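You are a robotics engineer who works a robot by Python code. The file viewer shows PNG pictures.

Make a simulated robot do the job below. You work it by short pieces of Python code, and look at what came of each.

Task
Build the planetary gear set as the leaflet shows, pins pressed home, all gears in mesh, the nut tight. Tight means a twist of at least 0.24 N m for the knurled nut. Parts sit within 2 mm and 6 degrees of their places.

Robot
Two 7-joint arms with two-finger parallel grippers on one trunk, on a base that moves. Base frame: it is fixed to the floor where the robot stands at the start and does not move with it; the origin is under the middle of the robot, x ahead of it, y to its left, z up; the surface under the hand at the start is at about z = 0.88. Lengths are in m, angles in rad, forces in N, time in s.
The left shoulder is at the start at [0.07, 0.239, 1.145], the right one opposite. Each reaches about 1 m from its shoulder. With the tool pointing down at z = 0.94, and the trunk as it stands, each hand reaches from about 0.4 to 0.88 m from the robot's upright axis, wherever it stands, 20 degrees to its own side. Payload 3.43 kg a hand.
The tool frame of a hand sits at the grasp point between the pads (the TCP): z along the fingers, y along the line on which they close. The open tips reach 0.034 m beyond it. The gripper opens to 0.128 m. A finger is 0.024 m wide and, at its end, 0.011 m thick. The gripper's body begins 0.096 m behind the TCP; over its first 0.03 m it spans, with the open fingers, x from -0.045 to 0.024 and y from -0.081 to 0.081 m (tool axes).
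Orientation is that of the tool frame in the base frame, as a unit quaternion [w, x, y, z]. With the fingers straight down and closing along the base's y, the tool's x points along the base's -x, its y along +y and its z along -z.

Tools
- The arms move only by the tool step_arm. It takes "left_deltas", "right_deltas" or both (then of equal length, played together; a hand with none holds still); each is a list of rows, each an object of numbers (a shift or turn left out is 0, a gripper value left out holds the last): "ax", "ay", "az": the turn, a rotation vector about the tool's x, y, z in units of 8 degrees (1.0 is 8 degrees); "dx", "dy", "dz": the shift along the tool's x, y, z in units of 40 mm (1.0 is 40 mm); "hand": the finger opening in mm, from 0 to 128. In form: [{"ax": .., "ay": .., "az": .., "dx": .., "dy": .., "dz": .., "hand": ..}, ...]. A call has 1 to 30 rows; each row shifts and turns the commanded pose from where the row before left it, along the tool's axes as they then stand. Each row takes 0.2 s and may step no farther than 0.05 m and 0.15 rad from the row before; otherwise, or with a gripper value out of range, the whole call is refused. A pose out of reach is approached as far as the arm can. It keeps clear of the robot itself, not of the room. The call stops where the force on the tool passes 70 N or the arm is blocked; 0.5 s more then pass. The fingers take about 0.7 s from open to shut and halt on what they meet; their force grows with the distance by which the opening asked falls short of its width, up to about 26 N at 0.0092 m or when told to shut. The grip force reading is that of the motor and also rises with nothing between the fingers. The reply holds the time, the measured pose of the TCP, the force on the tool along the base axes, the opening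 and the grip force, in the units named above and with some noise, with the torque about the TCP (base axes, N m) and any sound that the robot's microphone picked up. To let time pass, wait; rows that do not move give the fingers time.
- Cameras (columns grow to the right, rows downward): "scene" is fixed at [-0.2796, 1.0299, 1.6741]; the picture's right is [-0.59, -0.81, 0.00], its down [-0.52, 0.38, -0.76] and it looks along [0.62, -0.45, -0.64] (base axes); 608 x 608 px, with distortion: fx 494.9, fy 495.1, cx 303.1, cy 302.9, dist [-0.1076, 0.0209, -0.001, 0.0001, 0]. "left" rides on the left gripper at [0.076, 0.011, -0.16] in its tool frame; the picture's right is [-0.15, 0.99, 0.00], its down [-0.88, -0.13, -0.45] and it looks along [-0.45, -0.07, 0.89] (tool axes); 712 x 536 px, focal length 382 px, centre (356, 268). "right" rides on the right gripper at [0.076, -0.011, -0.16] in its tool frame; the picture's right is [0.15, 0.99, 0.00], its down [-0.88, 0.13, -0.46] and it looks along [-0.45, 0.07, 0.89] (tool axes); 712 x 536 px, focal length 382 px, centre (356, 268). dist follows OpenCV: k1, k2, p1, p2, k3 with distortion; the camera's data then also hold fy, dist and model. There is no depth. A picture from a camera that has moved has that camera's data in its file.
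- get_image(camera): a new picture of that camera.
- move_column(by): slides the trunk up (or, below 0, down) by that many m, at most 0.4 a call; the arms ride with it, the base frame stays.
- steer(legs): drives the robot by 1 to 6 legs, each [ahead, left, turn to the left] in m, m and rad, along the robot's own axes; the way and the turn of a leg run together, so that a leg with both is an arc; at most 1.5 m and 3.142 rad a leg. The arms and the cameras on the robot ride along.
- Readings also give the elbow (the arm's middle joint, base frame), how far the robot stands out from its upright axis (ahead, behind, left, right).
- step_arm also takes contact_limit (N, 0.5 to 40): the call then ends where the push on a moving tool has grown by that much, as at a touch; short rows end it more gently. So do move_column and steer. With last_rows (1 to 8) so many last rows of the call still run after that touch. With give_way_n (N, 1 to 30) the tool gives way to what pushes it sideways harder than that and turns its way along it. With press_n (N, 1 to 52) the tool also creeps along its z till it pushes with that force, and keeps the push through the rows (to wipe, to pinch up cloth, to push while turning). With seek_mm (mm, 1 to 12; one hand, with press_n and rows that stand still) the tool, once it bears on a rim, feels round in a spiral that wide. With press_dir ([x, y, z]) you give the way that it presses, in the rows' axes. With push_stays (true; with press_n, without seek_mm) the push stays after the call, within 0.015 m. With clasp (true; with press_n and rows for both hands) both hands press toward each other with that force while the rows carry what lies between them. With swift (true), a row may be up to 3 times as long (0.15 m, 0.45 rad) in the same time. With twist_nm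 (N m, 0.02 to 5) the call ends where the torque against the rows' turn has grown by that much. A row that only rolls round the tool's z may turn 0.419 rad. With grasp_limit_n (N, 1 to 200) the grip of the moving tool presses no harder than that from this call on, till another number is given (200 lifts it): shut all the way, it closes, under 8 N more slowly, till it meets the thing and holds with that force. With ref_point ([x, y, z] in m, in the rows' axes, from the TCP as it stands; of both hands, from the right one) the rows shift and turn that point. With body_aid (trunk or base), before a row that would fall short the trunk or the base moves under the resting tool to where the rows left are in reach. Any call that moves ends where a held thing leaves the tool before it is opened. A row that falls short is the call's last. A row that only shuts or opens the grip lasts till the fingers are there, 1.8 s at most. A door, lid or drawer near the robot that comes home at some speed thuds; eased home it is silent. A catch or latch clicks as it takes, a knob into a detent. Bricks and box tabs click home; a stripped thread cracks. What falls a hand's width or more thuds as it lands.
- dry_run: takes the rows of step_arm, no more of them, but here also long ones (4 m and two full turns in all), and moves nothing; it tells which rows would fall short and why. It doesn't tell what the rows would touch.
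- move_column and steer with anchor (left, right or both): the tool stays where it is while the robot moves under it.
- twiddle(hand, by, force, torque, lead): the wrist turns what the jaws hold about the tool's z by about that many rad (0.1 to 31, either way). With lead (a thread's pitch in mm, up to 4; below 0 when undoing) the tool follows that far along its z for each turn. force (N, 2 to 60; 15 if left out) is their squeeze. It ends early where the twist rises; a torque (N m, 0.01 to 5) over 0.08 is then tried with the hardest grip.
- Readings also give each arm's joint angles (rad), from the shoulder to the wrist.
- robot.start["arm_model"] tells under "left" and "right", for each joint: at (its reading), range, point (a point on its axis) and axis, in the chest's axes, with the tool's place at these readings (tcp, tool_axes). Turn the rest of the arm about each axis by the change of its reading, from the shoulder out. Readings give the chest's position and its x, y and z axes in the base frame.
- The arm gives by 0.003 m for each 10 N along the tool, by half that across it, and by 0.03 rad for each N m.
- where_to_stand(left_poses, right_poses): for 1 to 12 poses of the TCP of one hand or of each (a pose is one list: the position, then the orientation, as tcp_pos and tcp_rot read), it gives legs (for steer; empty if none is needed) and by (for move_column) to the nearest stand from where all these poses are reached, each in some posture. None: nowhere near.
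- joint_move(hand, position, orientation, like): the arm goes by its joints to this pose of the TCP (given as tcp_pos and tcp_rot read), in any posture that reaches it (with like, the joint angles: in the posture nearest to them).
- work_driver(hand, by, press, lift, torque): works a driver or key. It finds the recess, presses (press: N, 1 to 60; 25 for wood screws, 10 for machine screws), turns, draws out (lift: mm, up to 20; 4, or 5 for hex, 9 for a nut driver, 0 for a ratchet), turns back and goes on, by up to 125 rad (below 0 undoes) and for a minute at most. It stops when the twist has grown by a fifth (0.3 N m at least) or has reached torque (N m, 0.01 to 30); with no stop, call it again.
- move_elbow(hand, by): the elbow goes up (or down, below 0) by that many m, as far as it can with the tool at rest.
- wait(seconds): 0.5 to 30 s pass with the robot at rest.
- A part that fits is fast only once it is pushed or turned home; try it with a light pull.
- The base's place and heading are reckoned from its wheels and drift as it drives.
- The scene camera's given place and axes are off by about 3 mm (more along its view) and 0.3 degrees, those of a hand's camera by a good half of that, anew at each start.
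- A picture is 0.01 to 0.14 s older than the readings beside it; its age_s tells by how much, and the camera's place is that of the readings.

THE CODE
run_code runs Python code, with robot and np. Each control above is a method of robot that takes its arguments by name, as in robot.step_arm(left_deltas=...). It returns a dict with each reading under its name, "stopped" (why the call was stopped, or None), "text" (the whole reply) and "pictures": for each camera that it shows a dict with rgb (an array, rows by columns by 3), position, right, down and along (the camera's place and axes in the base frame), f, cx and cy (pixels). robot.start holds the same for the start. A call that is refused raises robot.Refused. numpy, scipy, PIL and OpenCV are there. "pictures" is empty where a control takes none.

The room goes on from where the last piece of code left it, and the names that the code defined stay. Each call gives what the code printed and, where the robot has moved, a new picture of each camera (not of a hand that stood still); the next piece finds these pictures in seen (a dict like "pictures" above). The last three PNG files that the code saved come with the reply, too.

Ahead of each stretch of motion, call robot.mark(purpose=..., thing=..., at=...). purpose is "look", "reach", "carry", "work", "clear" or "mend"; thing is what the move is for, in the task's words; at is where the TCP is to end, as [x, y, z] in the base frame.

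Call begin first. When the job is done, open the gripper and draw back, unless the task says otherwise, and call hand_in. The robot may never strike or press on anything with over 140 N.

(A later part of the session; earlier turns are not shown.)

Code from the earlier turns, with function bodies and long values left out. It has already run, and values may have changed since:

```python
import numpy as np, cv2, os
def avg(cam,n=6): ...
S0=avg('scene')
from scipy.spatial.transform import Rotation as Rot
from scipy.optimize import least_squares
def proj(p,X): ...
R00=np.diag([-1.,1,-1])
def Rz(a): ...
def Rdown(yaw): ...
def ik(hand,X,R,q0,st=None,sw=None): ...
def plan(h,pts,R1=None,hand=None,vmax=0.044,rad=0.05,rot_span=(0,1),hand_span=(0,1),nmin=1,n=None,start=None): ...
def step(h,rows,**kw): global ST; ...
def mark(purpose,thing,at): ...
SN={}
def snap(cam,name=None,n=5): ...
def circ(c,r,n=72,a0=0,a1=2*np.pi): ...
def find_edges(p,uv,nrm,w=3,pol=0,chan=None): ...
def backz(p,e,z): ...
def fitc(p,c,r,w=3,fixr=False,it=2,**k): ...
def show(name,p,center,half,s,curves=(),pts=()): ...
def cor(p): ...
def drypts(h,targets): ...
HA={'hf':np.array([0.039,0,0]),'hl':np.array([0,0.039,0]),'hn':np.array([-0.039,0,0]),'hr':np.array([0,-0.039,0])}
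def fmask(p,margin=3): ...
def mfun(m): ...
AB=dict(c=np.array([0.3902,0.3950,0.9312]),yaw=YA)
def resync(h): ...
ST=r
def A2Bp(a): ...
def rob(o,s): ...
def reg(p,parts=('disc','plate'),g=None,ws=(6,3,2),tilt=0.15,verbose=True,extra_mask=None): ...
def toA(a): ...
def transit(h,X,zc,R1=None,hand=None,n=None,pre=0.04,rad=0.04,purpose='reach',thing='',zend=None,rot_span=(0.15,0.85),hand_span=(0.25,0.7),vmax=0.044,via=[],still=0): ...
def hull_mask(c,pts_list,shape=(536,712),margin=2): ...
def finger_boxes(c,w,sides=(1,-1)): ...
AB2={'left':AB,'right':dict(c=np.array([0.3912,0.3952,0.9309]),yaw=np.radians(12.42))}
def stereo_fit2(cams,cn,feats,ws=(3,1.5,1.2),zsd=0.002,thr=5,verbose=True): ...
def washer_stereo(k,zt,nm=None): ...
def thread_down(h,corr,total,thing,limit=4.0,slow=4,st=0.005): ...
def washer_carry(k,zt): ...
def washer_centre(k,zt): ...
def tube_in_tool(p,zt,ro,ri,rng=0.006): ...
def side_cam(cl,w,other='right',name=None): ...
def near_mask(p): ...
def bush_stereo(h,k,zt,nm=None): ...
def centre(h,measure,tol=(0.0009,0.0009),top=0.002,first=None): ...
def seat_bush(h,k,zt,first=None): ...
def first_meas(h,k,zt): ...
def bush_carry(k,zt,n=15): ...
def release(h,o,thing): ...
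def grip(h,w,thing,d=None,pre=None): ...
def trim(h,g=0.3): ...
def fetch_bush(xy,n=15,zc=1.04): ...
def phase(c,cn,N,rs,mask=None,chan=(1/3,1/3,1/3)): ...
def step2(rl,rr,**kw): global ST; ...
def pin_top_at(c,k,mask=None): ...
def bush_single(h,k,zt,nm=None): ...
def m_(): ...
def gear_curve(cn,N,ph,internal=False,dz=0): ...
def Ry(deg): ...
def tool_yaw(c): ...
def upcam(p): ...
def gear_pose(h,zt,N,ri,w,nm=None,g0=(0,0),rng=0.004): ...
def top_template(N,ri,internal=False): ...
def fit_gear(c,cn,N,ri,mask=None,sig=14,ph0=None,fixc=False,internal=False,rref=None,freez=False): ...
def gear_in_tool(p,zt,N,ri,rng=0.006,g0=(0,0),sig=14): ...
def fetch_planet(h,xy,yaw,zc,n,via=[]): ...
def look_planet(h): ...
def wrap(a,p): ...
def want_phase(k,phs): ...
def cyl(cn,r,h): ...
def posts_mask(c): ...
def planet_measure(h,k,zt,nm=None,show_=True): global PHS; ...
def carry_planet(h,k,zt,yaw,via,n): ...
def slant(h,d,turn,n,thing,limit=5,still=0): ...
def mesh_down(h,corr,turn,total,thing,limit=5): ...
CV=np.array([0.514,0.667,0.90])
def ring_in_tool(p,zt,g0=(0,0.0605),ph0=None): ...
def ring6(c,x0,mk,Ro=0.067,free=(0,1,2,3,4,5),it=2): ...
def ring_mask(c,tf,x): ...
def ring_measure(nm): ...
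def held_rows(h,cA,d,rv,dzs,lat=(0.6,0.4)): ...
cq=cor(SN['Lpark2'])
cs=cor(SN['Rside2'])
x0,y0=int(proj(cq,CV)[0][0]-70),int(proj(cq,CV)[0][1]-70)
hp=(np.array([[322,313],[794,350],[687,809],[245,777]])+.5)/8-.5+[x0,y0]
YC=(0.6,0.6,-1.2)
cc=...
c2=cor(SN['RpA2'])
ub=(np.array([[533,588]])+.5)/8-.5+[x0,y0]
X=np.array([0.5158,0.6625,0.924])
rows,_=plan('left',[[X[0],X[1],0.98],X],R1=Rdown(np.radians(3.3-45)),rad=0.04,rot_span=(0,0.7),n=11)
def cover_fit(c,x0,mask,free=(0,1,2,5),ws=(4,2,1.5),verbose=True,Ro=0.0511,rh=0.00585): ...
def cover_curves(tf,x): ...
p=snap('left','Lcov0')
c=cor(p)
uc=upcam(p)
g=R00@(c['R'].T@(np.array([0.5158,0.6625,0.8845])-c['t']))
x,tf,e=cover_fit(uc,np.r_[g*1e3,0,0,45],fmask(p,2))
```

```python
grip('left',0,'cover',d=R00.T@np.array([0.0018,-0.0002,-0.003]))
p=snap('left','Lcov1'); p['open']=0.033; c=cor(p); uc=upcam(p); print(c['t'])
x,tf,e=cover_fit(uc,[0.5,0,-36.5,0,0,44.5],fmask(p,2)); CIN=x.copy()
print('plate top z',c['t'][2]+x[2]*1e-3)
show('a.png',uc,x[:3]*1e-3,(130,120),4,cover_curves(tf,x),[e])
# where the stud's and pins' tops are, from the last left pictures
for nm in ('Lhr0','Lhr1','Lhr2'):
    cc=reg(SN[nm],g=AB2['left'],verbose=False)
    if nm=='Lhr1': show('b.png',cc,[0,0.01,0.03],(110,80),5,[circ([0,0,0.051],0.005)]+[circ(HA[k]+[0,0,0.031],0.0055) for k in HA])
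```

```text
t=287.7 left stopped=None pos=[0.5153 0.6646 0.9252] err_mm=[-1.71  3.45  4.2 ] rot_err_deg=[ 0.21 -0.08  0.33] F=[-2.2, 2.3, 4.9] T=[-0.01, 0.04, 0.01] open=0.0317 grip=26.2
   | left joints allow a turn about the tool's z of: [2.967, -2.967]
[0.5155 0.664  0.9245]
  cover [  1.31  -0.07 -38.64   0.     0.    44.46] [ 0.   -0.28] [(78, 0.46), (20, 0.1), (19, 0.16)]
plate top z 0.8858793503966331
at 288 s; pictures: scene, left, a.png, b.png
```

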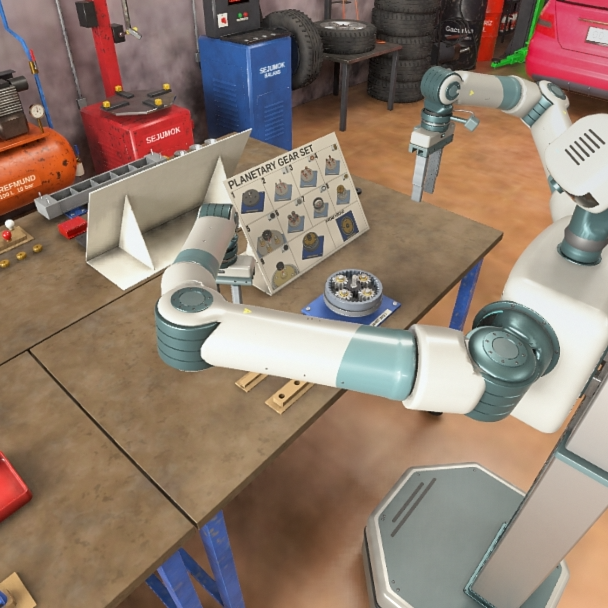

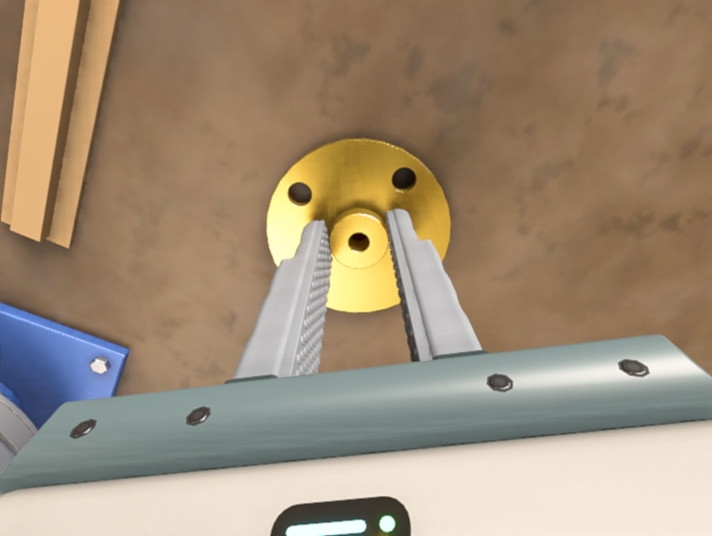

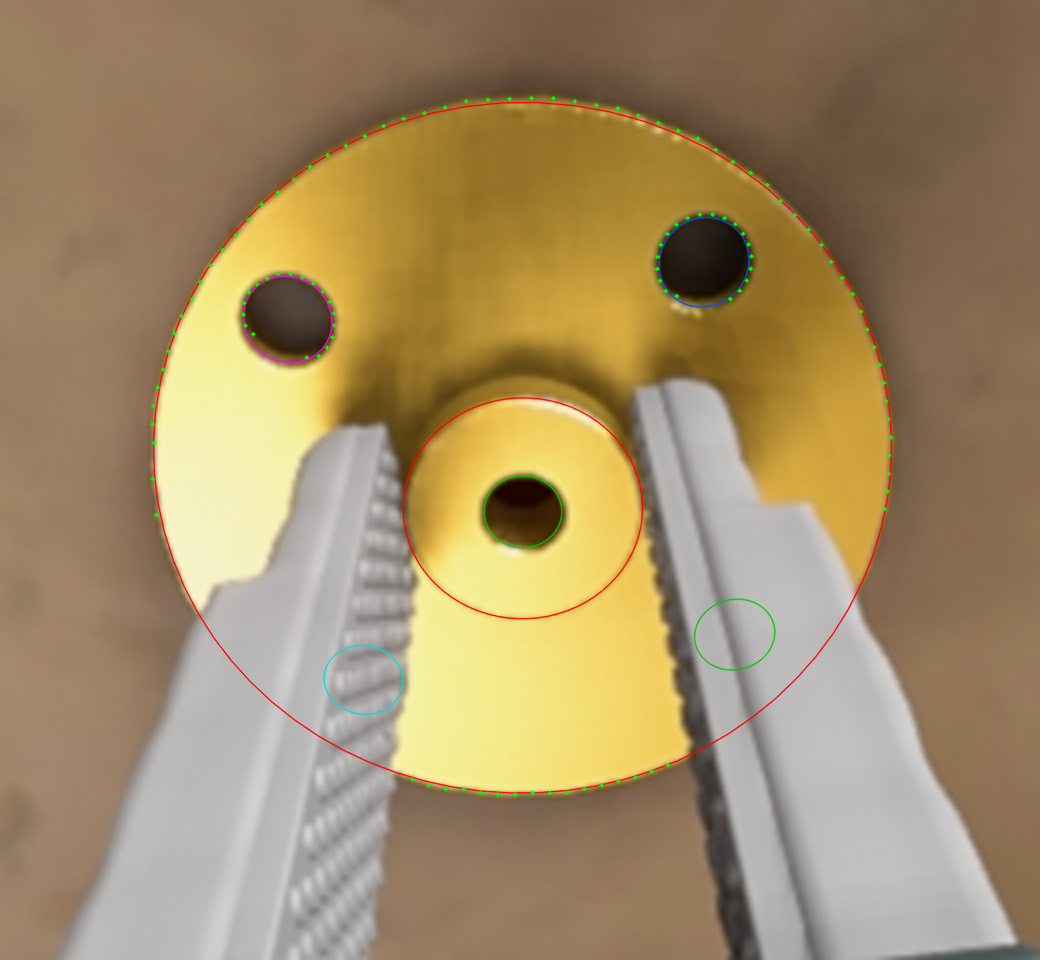

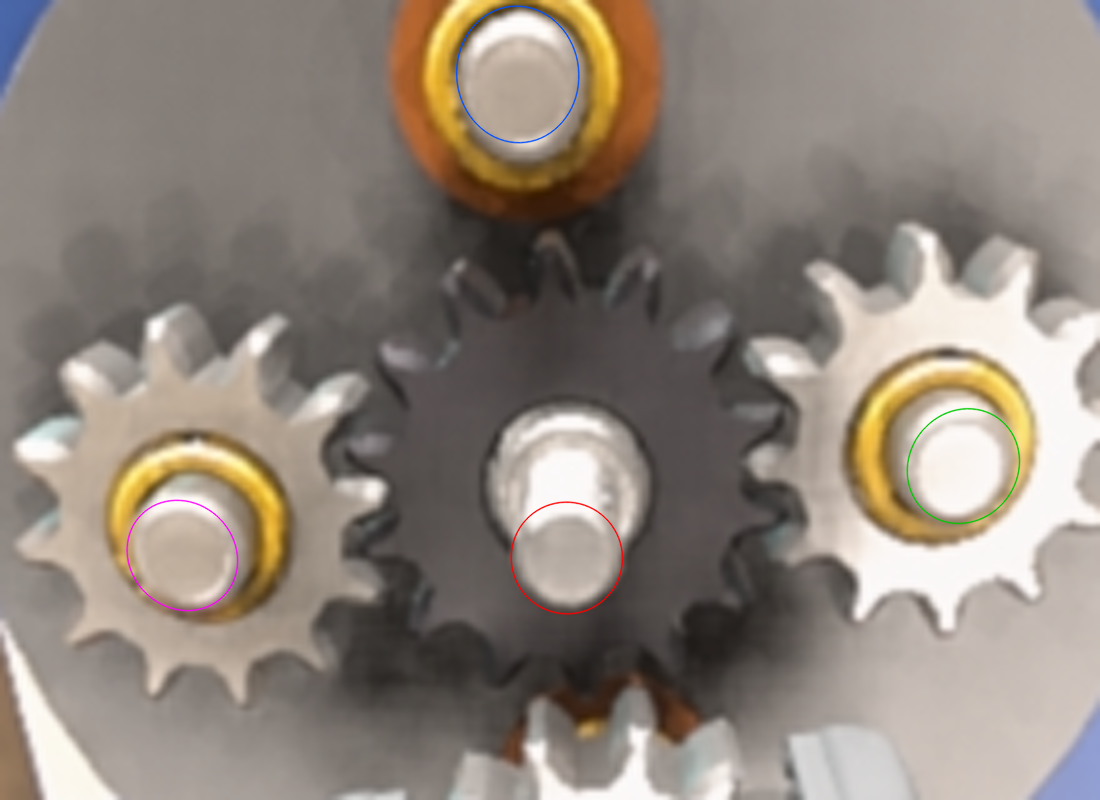

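```python
Rt=Rz(AB['yaw']+np.radians(-44.6))
X=AB['c']+[0,0,0.051+0.008+0.0045]-Rt@(CIN[:3]*1e-3); print(X)
transit('left',X,1.02,R1=Rt@R00,n=18,purpose='carry',thing='cover',zend=1.06,via=[A2Bp([0.10,0.17,0.129])],rad=0.035,still=2,rot_span=(0.1,0.8))
def disc_mask(c,cn,r,h): return hull_mask(c,[cyl(cn,r,h)],margin=1)
def cover_measure(nm,side=True):
    p=snap('left',nm); p['open']=0.033; uc=upcam(p)
    x,tf,e=cover_fit(uc,CIN,fmask(p,2),ws=(3,2,1.5))
    c0=reg(p,g=AB2['left'],verbose=False,ws=(4,),extra_mask=disc_mask(uc,x[:3]*1e-3,0.052,0.005))
    em=disc_mask(uc,x[:3]*1e-3,0.052,0.005)|disc_mask(c0,[0.0003,-0.0004,0.0205],0.0672,0.0205)
    cl=reg(p,g=AB2['left'],extra_mask=em)
    Ru=cl['R']@R00.T; Rr=Ru@Rz(np.radians(x[5])); cn=cl['t']+Ru@(x[:3]*1e-3); n=Rr[:,2]
    xa=np.r_[cn*1e3,np.degrees(-n[1]),np.degrees(n[0]),wrap(np.degrees(np.arctan2(Rr[1,0],Rr[0,0])),90)]
    print('left cam: cover in A',np.round(xa,2))
    posts=[circ([0,0,0.051],0.005)]+[circ(HA[k]+[0,0,0.031],0.0055) for k in HA]
    show('a.png',cl,cn,(150,130),3.6,cover_curves(tf,xa)[:5]+[circ([0.0003,-0.0004,0.0205],0.067)]+posts)
    xr=None
    if side:
        q=snap('right',nm+'R'); q['open']=0.05; c0=reg(q,g=AB2['right'],verbose=False,ws=(4,))
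        fm=hull_mask(c0,finger_boxes(cl,0.033)); cr=reg(q,g=AB2['right'],extra_mask=fm|disc_mask(c0,cn,0.052,0.005),tilt=0.1)
        show('b.png',cr,cn-[0,0,0.01],(100,100),5,cover_curves(tf,xa)[:5]+posts)
    return x,xa,cl
x,xa,cl=cover_measure('Lcov2')
```

```text
[0.3892 0.396  1.0331]
t=292.3 left stopped=None pos=[0.3884 0.3956 1.0355] err_mm=[-0.83 -0.36  2.36] rot_err_deg=[0.06 0.22 0.41] F=[-0.2, 0.2, -4.7] T=[0.02, 0.02, 0.0] open=0.0317 grip=25.9
   | left joints allow a turn about the tool's z of: [3.84, -2.967]
  cover [  1.21   0.11 -38.62   0.     0.    44.66] [-0.05 -0.33] [(80, 0.63), (23, 0.21), (24, 0.25)]
carrier [389.94 395.   931.43] yaw 12.47 tilt [-0.08  0.02] | tool in A [ -0.85   0.91 103.25] {'disc': (32, -0.07, 0.14), 'plate': (58, -0.0, 0.1)}
left cam: cover in A [ 0.02  0.26 64.63  0.17  0.11  0.55]
carrier [391.16 394.85 931.34] yaw 12.4 tilt [ 0. -0.] | tool in A [  -7.13 -264.83  187.57] {'disc': (49, 0.13, 0.14), 'plate': (56, 0.01, 0.06)}
at 292 s; pictures: scene, left, a.png, b.png
```

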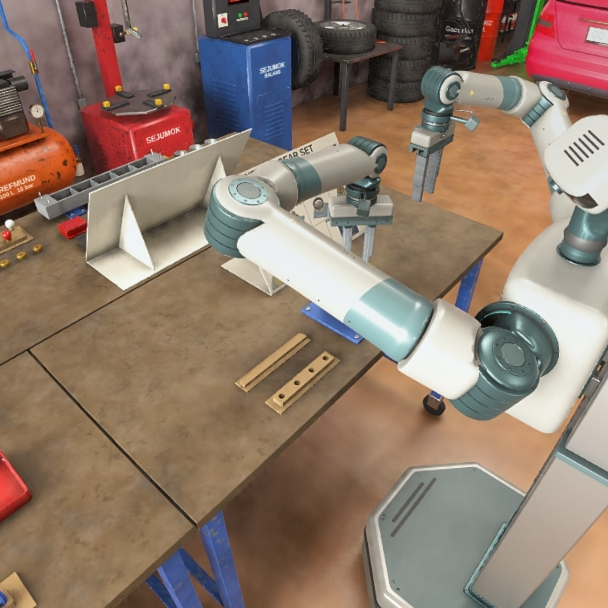

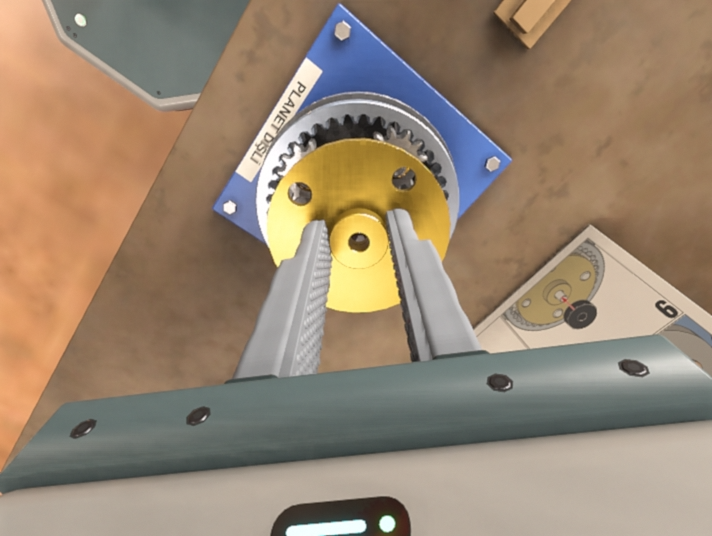

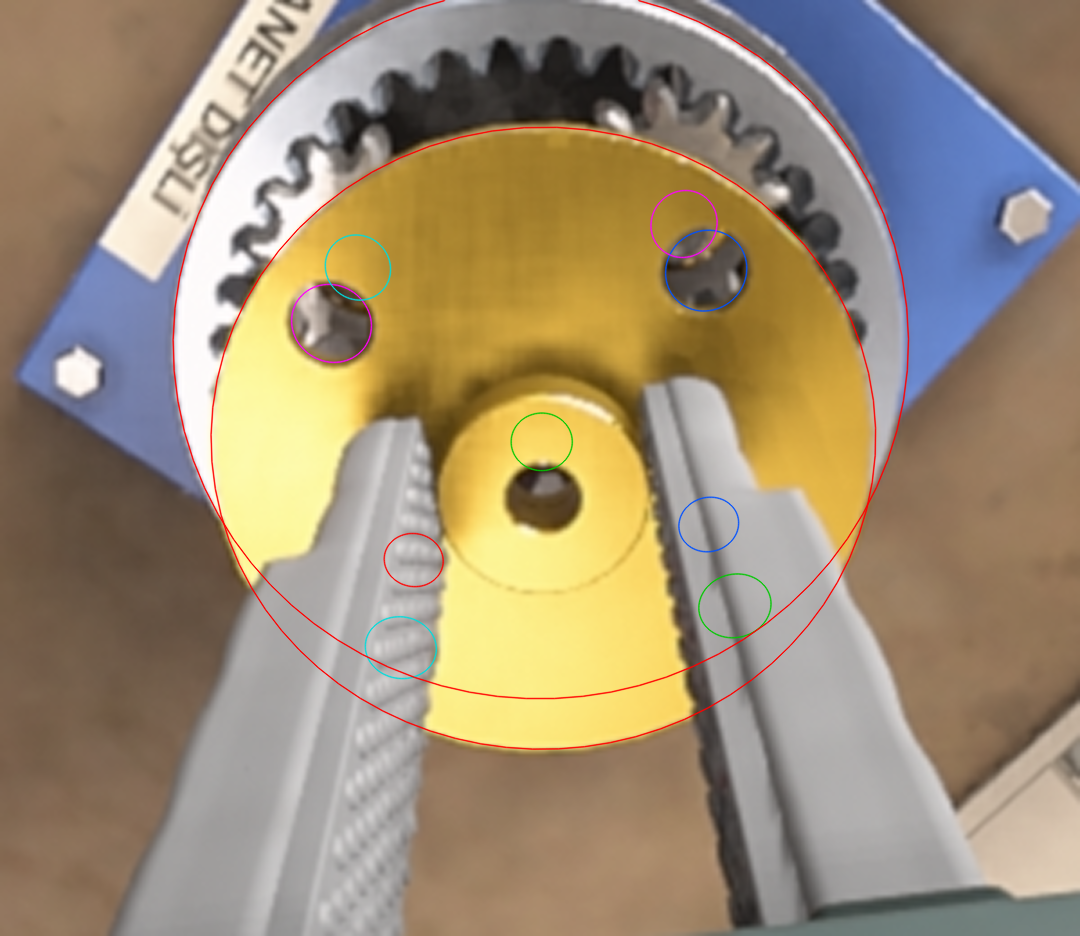

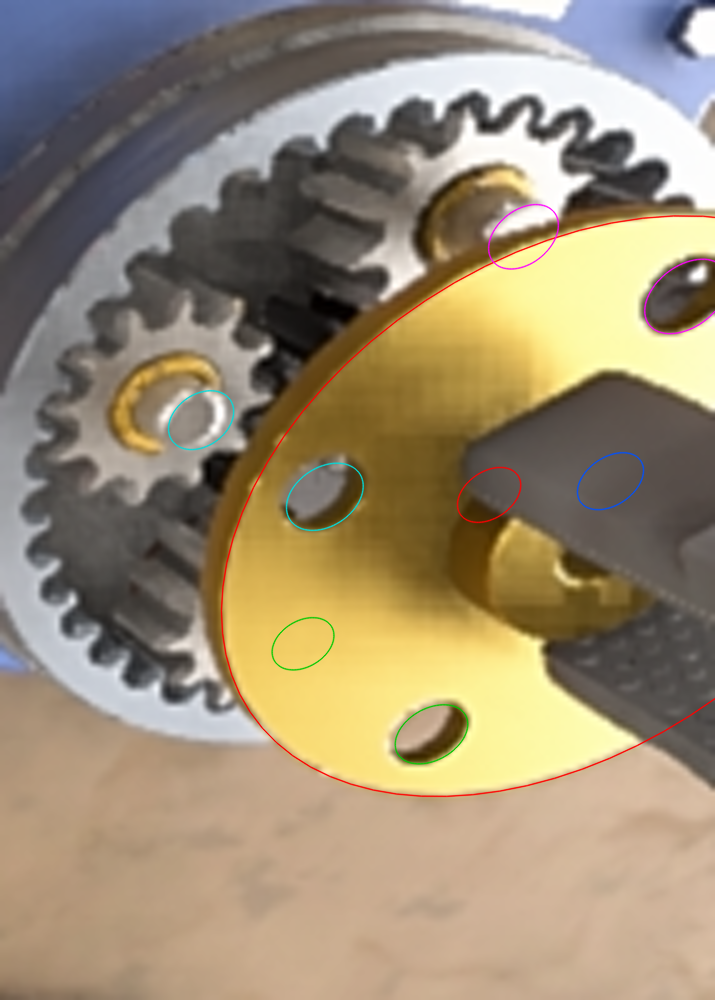

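```python
rows,pe=held_rows('left',xa[:3]*1e-3-cl['t'],[0.0,-0.0001],[0,0,-0.5],[0.003,0.003,0.0018,0.0016,0.0016,0.0016,0.003,0.004,0.004,0.0025])
mark('carry','cover',pe); r=step('left',rows,contact_limit=4.5)
if r['stopped']: resync('left')
x,xa,cl=cover_measure('Lcov3')
```

```text
t=294.8 left stopped=None pos=[0.3887 0.3963 1.0084] err_mm=[-0.55  0.43  1.36] rot_err_deg=[-0.28 -0.16  0.44] F=[0.7, -2.8, -3.0] T=[-0.02, -0.01, -0.03] open=0.0317 grip=26.1
   | left joints allow a turn about the tool's z of: [3.84, -2.967]
  cover [  1.29  -0.   -38.86   0.     0.    44.57] [-0.   -0.31] [(80, 0.34), (20, 0.64), (21, 0.19)]
carrier [390.29 394.68 931.11] yaw 12.47 tilt [-0.08  0.02] | tool in A [-0.97  1.93 77.13] {'disc': (30, -0.02, 0.14), 'plate': (59, -0.0, 0.12)}
left cam: cover in A [ 0.02  0.81 38.28 -0.32 -0.11 -0.09]
carrier [391.21 394.9  931.33] yaw 12.37 tilt [ 0. -0.] | tool in A [  -7.08 -264.97  187.57] {'disc': (49, 0.12, 0.13), 'plate': (56, -0.01, 0.11)}
at 295 s; pictures: scene, left, a.png, b.png
```

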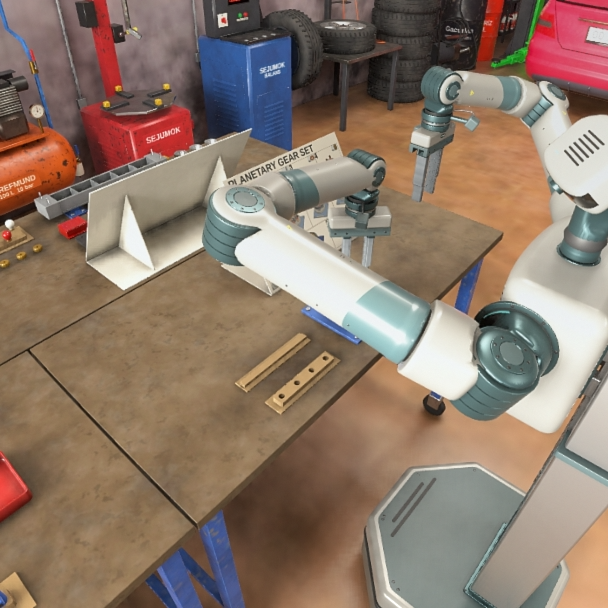

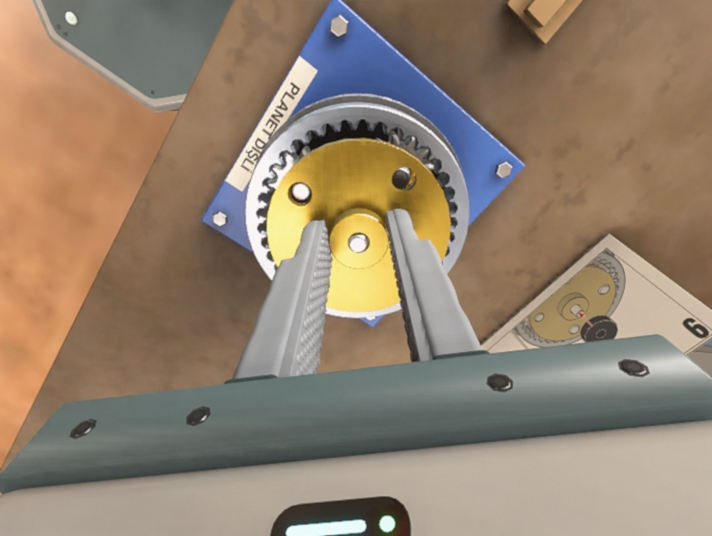

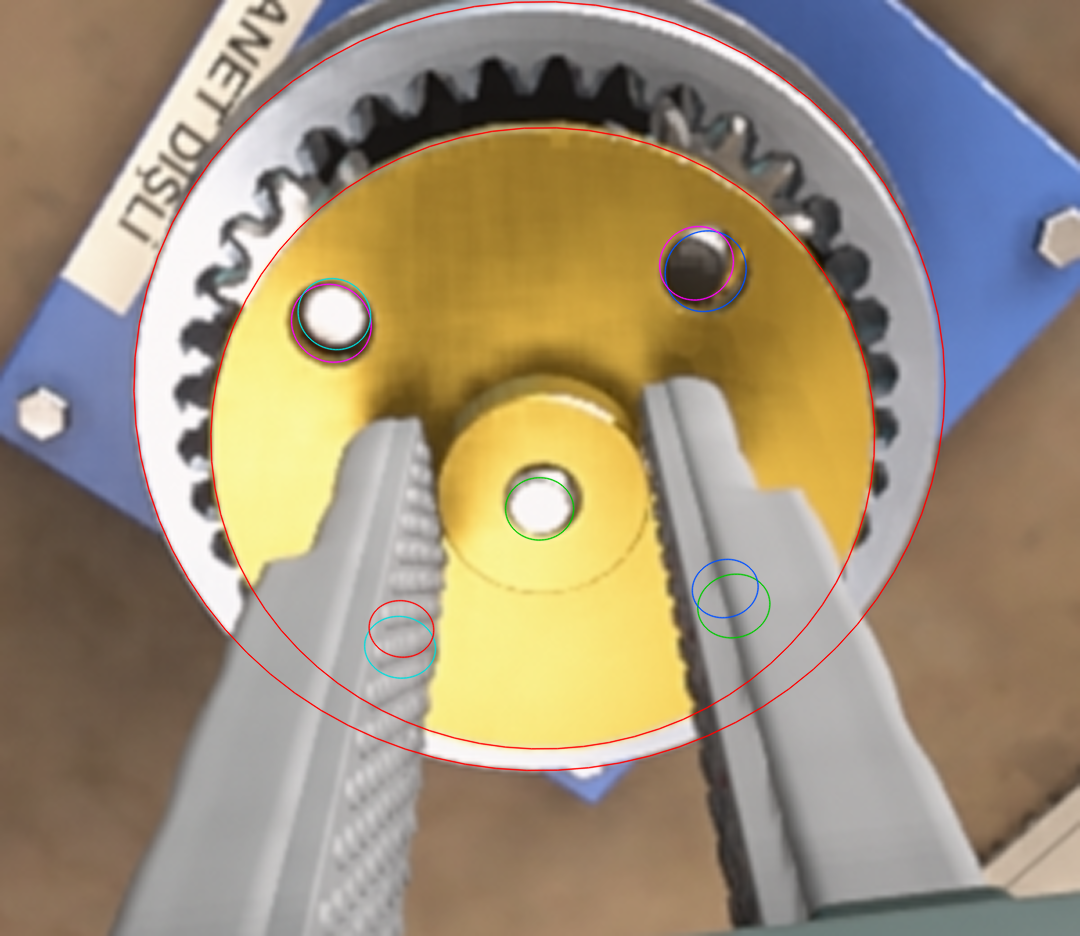

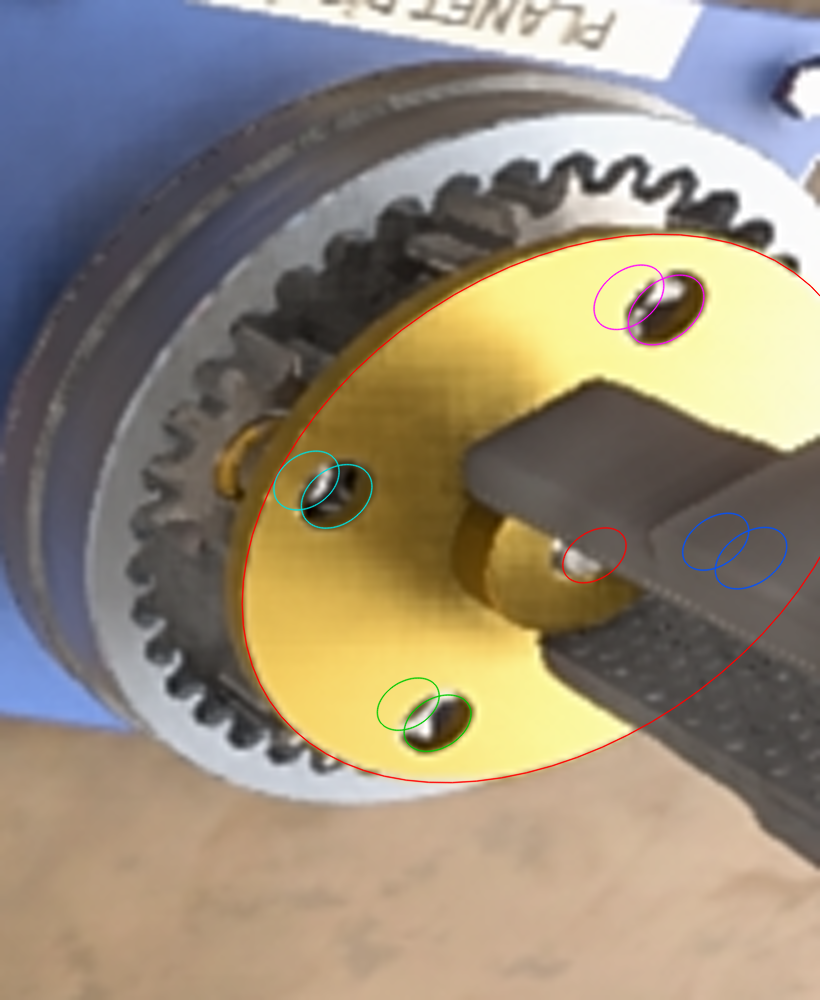

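```python
rows,pe=held_rows('left',xa[:3]*1e-3-cl['t'],[0.0001,-0.001],[0,0,0],[0.0012]+[0.0016]*4+[0.002]*3)
mark('carry','cover',pe); r=step('left',rows,contact_limit=7)
if r['stopped']: resync('left')
x,xa,cl=cover_measure('Lcov4')
```

```text
t=297.2 left stopped=stopped in row 8 (left hand): the force on the tool changed by as much as was asked; the commanded pose now lies on the row's line, as far along as the tool got pos=[0.3909 0.3948 0.9994] err_mm=[ 1.34 -0.12  5.96] rot_err_deg=[-0.14 -0.08  0.44] F=[-1.9, 0.3, -2.8] T=[-0.01, 0.04, 0.03] open=0.0317 grip=26.2
   | left joints allow a turn about the tool's z of: [3.84, -2.967]
   | stopped in row 8 (left hand): the force on the tool changed by as much as was asked; the commanded pose now lies on the row's line, as far along as the tool got
  cover [  1.18  -0.01 -39.11   0.     0.    44.64] [ 0.04 -0.42] [(80, 0.42), (24, 0.18), (24, 0.14)]
carrier [390.88 394.33 931.29] yaw 12.43 tilt [-0.08 -0.01] | tool in A [-0.48  0.6  68.04] {'disc': (32, -0.01, 0.13), 'plate': (57, -0.0, 0.1)}
left cam: cover in A [ 0.39 -0.33 28.93 -0.14 -0.06  0.07]
carrier [391.17 394.91 931.46] yaw 12.38 tilt [ 0. -0.] | tool in A [  -7.   -264.9   187.34] {'disc': (47, 0.12, 0.13), 'plate': (56, -0.01, 0.11)}
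at 297 s; pictures: scene, left, a.png, b.png
```

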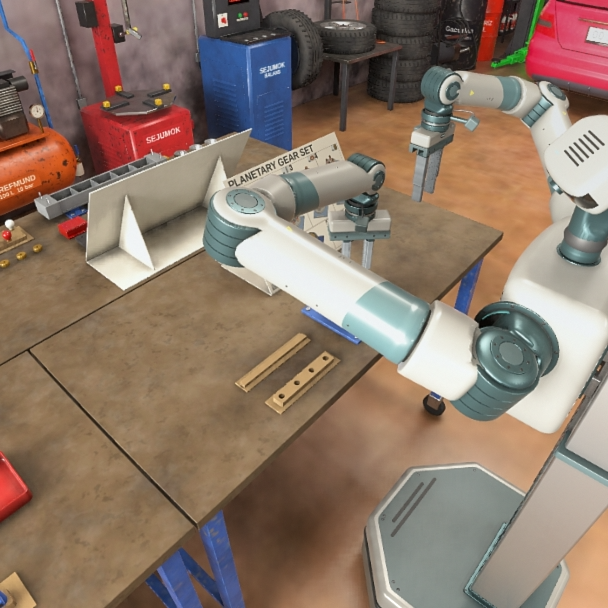

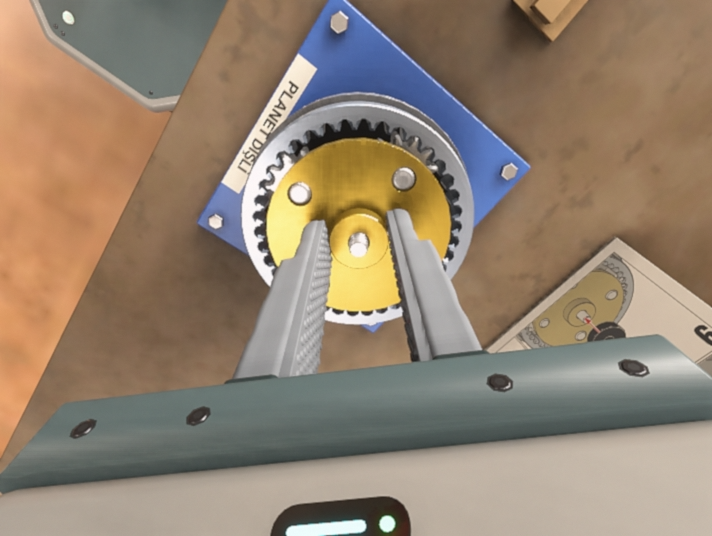

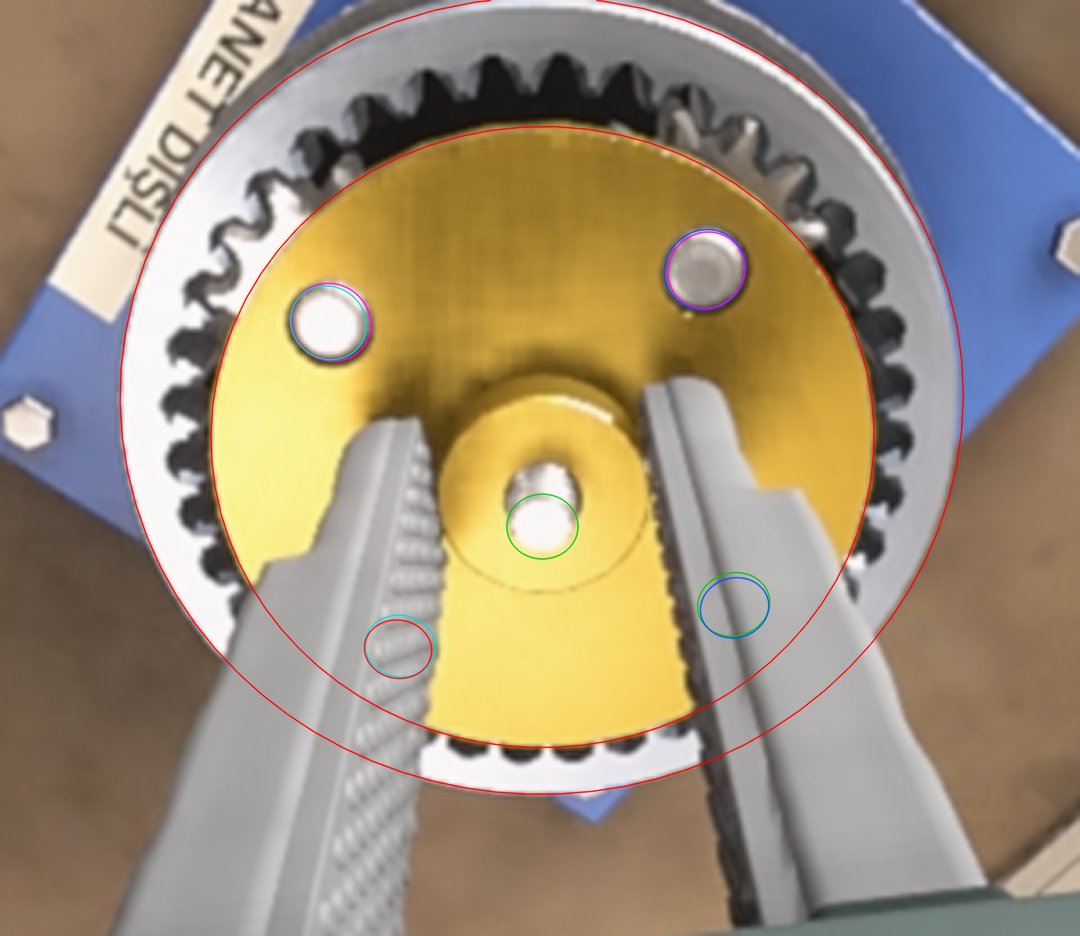

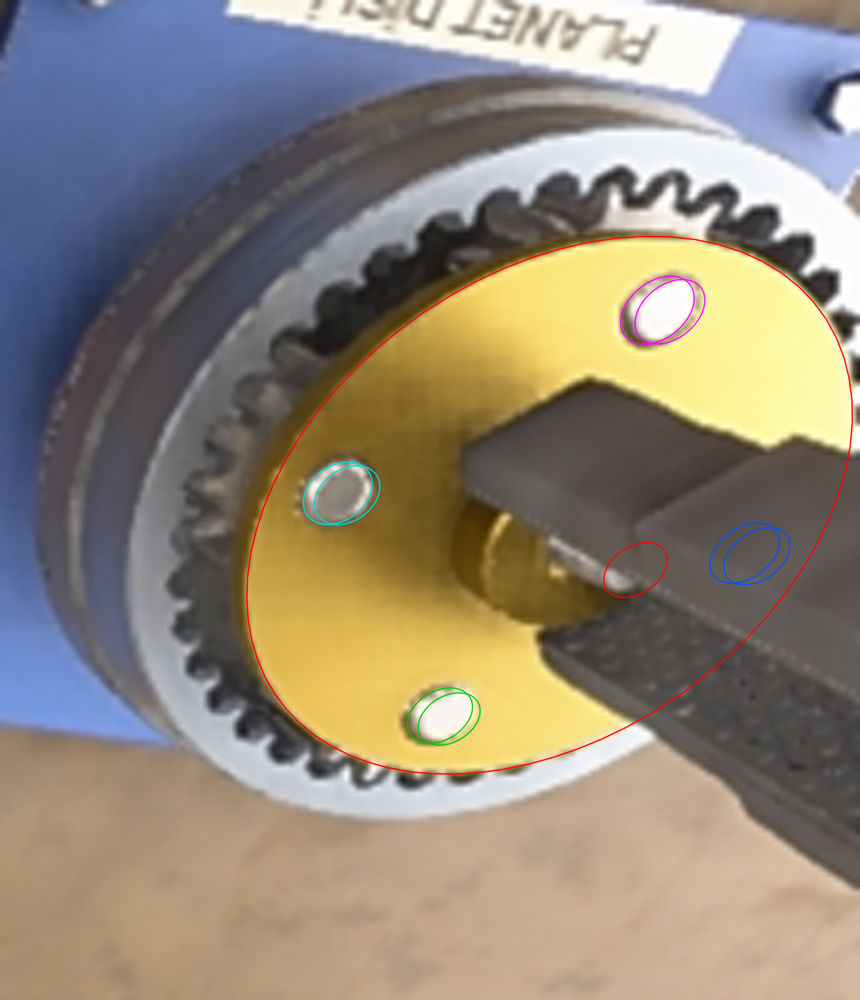

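```python
NUT=np.array([0.835,-0.012,0.89])
cands=[]
for nm,v in list(globals().items()):
    if isinstance(v,dict) and 'rgb' in v and 'position' in v and 'along' in v:
        try:
            u=proj(v,NUT)[0]
            if 5<u[0]<v['rgb'].shape[1]-5 and 5<u[1]<v['rgb'].shape[0]-5 and (NUT-v['position'])@v['along']>0: cands.append((nm,u.round(),np.round(v['position'],3)))
        except Exception as e: pass
for q in cands: print(q)
for ya in (-30,-45,-60):
    Rq=Rot.from_matrix(Rdown(np.radians(ya))).as_quat(); q=[Rq[3],Rq[0],Rq[1],Rq[2]]
    Rc=Rot.from_matrix(Rdown(np.radians(-10))).as_quat(); qc=[Rc[3],Rc[0],Rc[1],Rc[2]]
    r=robot.where_to_stand(right_poses=[[0.835,-0.012,0.917]+q,[0.835,-0.012,1.02]+q,[0.391,0.395,1.0]+qc])
    print(ya,r['text'])
print(ST['text'])
```

```text
('S0', array([358., 191.]), array([-0.28 ,  1.03 ,  1.674]))
('L0', array([108., 393.]), array([0.383, 0.514, 1.409]))
('R0', array([281., 430.]), array([0.283, 0.034, 1.342]))
('S1', array([358., 191.]), array([-0.28 ,  1.03 ,  1.674]))
('R2', array([161., 395.]), array([0.356, 0.1  , 1.291]))
('L5', array([696., 519.]), array([0.39 , 0.433, 1.164]))
('R5', array([160., 395.]), array([0.356, 0.099, 1.29 ]))
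('L6', array([698., 527.]), array([0.393, 0.435, 1.156]))
('R6', array([160., 395.]), array([0.356, 0.099, 1.29 ]))
('R7', array([160., 395.]), array([0.356, 0.099, 1.29 ]))
('R8', array([160., 395.]), array([0.355, 0.1  , 1.29 ]))
('R12', array([161., 395.]), array([0.356, 0.1  , 1.29 ]))
('R_', array([160., 395.]), array([0.356, 0.1  , 1.29 ]))
('R15', array([161., 395.]), array([0.356, 0.1  , 1.29 ]))
('Rn', array([160., 394.]), array([0.357, 0.1  , 1.289]))
('cRn', array([161., 395.]), array([0.356, 0.098, 1.289]))
('S_', array([358., 191.]), array([-0.28 ,  1.03 ,  1.674]))
('pr', array([474., 522.]), array([0.42 , 0.032, 1.114]))
('cs', array([153., 391.]), array([0.369, 0.105, 1.278]))
-30 legs: [[0.225, 0.0, 0.0]]
by: 0.0
-45 legs: [[0.225, 0.0, 0.0]]
by: 0.0
-60 legs: [[0.225, 0.0, 0.0]]
by: 0.0
time_s: 297.2
left_tcp_pos: [0.3909, 0.3948, 0.9994]
left_tcp_rot: [0.001, 0.277, 0.961, -0.001]
left_wrist_force: [-1.9, 0.3, -2.8]
left_torque: [-0.01, 0.04, 0.03]
left_opening: 0.0317
left_grip_force: 26.2
left_joint angles: [1.89, 0.312, -1.676, 1.995, 1.841, -1.442, 0.874]
left_elbow: [0.3071, 0.7229, 1.2718]
right_tcp_pos: [0.442, 0.1346, 1.1185]
right_tcp_rot: [0.003, -0.11, 0.994, 0.003]
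right_wrist_force: [0.0, -0.2, -0.7]
right_torque: [0.02, 0.01, 0.0]
right_opening: 0.0504
right_grip_force: 0.0
right_joint angles: [2.061, 0.918, -1.562, 2.08, -1.119, 1.758, -1.937]
right_elbow: [0.3612, -0.1861, 1.2768]
left joints allow a turn about the tool's z of: [3.84, -2.967]
trunk travel left (down, up): [-0.624, 0.316]
robot x, y, heading: [-0.0802, 0.2921, 0.217]
stands out: [0.557, 0.299, 0.401, 0.631]
chest position: [-0.073, 0.2919, 1.1427]
chest axes: [[0.9767, 0.2147, -0.0039], [-0.2147, 0.9767, 0.0011], [0.0041, -0.0002, 1.0]]
stopped in row 8 (left hand): the force on the tool changed by as much as was asked; the commanded pose now lies on the row's line, as far along as the tool got
at 297 s; pictures: scene
```

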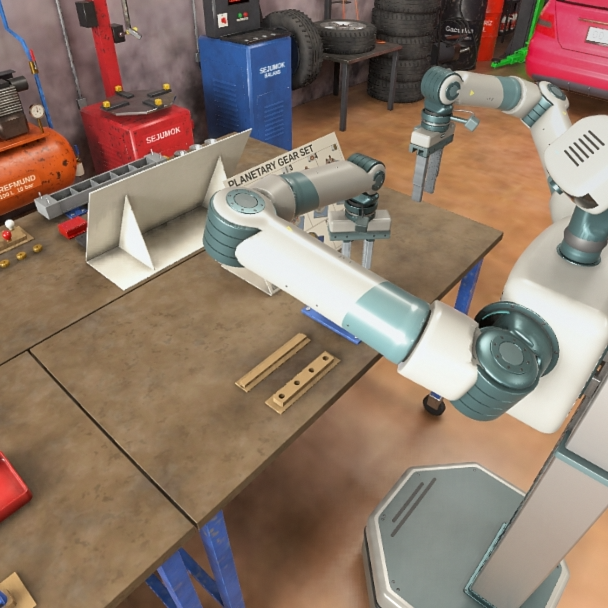

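```python
ps=avg('scene',8)
show('a.png',ps,np.array([358,191]),(30,25),16)
show('b.png',ps,np.array([380,230]),(140,110),4)
print(robot.start['arm_model']['right'])
for ya in (-30,-50):
    drypts('right',[(np.array([0.70,0.03,1.05]),np.radians(ya)),(np.array([0.76,0.01,1.0]),np.radians(ya)),(np.array([0.76,0.01,0.917]),np.radians(ya)),(np.array([0.79,0.0,0.917]),np.radians(ya)),(np.array([0.835,-0.012,0.917]),np.radians(ya))])
```

```text
{'at': [2.28499, 0.20001, -1.5146, 1.96018, -0.8498, 1.48597, -1.3926], 'range': [[-1.15192, 2.96706], [-0.40143, 2.56563], [-2.56563, 2.56563], [0.03491, 2.51327], [-2.86234, 2.86234], [-2.00713, 2.00713], [-3.00197, 3.00197]], 'point': [[0.0667, -0.1653, 0.0003], [0.0667, -0.2415, 0.0001], [0.1616, -0.2672, 0.0829], [0.3868, -0.2952, 0.2816], [0.3915, -0.1835, 0.2943], [0.3512, 0.041, 0.2753], [0.3514, 0.0412, 0.2203]], 'axis': [[0.0, -1.0, -0.0018], [0.6572, 0.0014, -0.7537], [0.7386, -0.1999, 0.6438], [-0.6646, -0.0564, 0.745], [-0.1762, 0.9809, -0.0829], [-0.9842, -0.1772, -0.0053], [0.0049, 0.0027, -1.0]], 'slides': [False, False, False, False, False, False, False], 'tcp': [0.3523, 0.0417, 0.0393], 'tool_axes': [[-1.0, 0.0, -0.0049], [0.0, 1.0, 0.0027], [0.0049, 0.0027, -1.0]]}
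right hand would fall short: row 5 (row 5: the arm is stretched; short by 0.029 m and 0.0 rad; no clear posture reaches the last pose from here; it does with the base 0.1 m ahead and 0.0 to the left; it does with the tool turned by [0.14, -0.506, 0.0] rad about the base axes; with body_aid the robot looks for a place from which the rows are in reach)
right hand would fall short: row 5 (row 5: the arm is stretched; short by 0.027 m and 0.0 rad; no clear posture reaches the last pose from here; it does with the base 0.1 m ahead and 0.0 to the left; it does with the tool turned by [-0.052, -0.524, 0.0] rad about the base axes; with body_aid the robot looks for a place from which the rows are in reach)
at 297 s; pictures: scene, a.png, b.png
```

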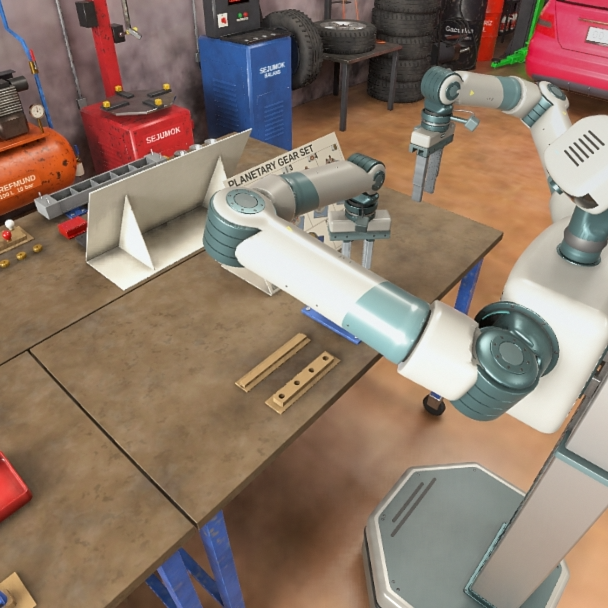

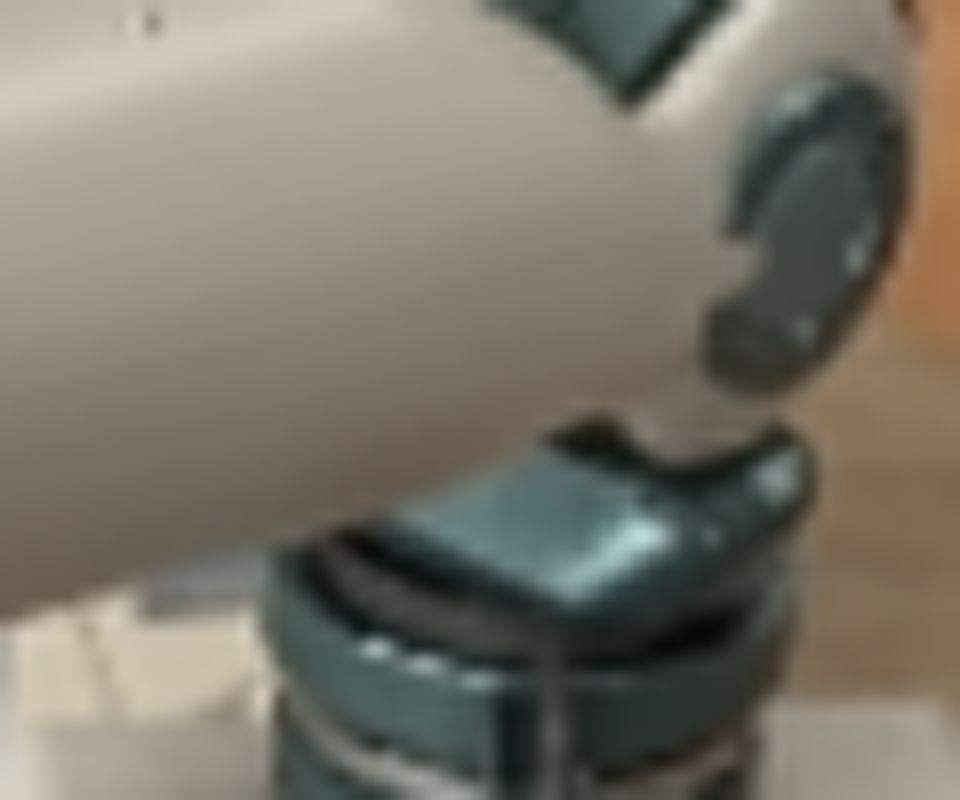

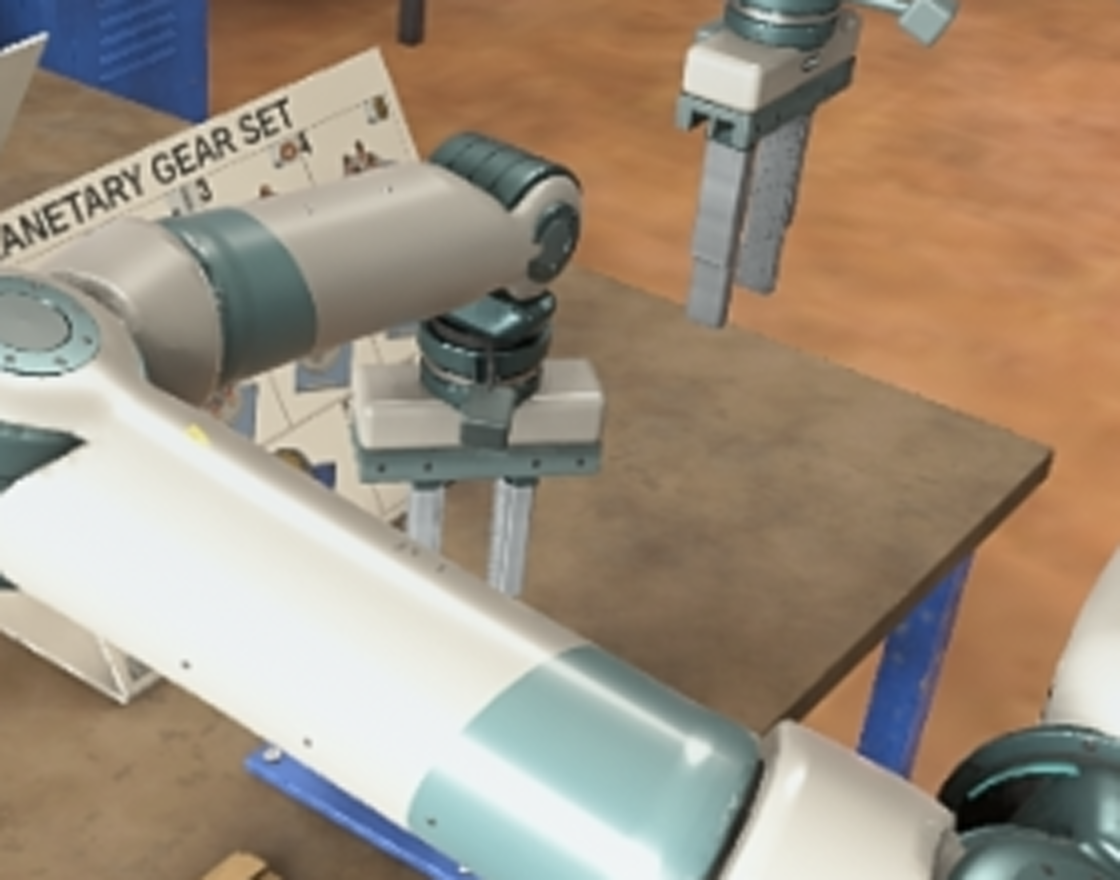

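```python
show('a.png',S0,np.array([358,191]),(30,25),16)
q0=np.array(ST['right_joint angles'])
hd=0.217
for a,l in ((0.07,0),(0.06,-0.05),(0.045,-0.10),(0.03,-0.15)):
    d=Rz(hd)@np.array([a,l,0]); print(a,l)
    for X,ya in ((np.array([0.835,-0.012,0.917]),-30),(np.array([0.835,-0.012,1.0]),-30),(np.array([0.391,0.395,1.0]),-10)):
        q,e,sw=ik('right',X-d,Rdown(np.radians(ya)),q0); print('   ',np.round(q,2),round(e,4),round(sw))
    drypts('right',[(np.array([0.835,-0.012,1.05])-d,np.radians(-30)),(np.array([0.835,-0.012,0.917])-d,np.radians(-30)),(np.array([0.8,-0.02,1.03])-d,np.radians(-30)),(np.array([0.55,0.02,1.06])-d,np.radians(-20)),(np.array([0.391,0.395,1.05])-d,np.radians(-10)),(np.array([0.391,0.395,0.99])-d,np.radians(-10))])
```

```text
0.07 0
    [ 1.67  0.7  -1.79  0.81 -1.41  1.51 -2.3 ] 0.0 80
    [ 1.78  0.68 -1.79  0.76 -1.4   1.63 -2.33] 0.0 83
    [ 1.92  0.28 -1.66  2.16 -1.28  1.4  -0.91] 0.0 75
right hand would fall short: row 5, 6 (row 5: the arm would meet the other arm; short by 0.094 m and 0.035 rad; the last pose is in reach with the trunk moved by 0.25 m; with body_aid the robot looks for a place from which the rows are in reach)
0.06 -0.05
    [ 1.67  0.65 -1.79  0.86 -1.41  1.5  -2.2 ] 0.0 80
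    [ 1.78  0.63 -1.78  0.81 -1.39  1.63 -2.23] 0.0 82
    [ 1.92  0.16 -1.66  2.03 -1.27  1.39 -0.92] 0.0 74
right hand would fall short: row 5, 6 (row 5: the arm would meet the other arm; short by 0.157 m and 0.07 rad; the last pose is in reach with the trunk moved by 0.3 m; with body_aid the robot looks for a place from which the rows are in reach)
0.045 -0.1
    [ 1.67  0.57 -1.79  0.84 -1.4   1.5  -2.14] 0.0 80
    [ 1.77  0.55 -1.78  0.79 -1.38  1.62 -2.17] 0.0 81
    [ 1.92  0.05 -1.67  1.88 -1.26  1.4  -0.96] 0.0 73
right hand would fall short: row 5, 6 (row 5: the arm would meet the other arm; short by 0.212 m and 0.087 rad; the last pose is in reach with the trunk moved by 0.3 m; with body_aid the robot looks for a place from which the rows are in reach)
0.03 -0.15
    [ 1.66  0.48 -1.79  0.79 -1.4   1.5  -2.1 ] 0.0 79
    [ 1.77  0.45 -1.77  0.74 -1.37  1.62 -2.13] 0.0 81
    [ 1.91 -0.06 -1.67  1.72 -1.25  1.41 -1.02] 0.0 72
right hand would fall short: row 5, 6 (row 5: the arm would meet the other arm; short by 0.254 m and 0.122 rad; the last pose is in reach with the trunk moved by 0.25 m; with body_aid the robot looks for a place from which the rows are in reach)
at 297 s; pictures: scene, a.png
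```

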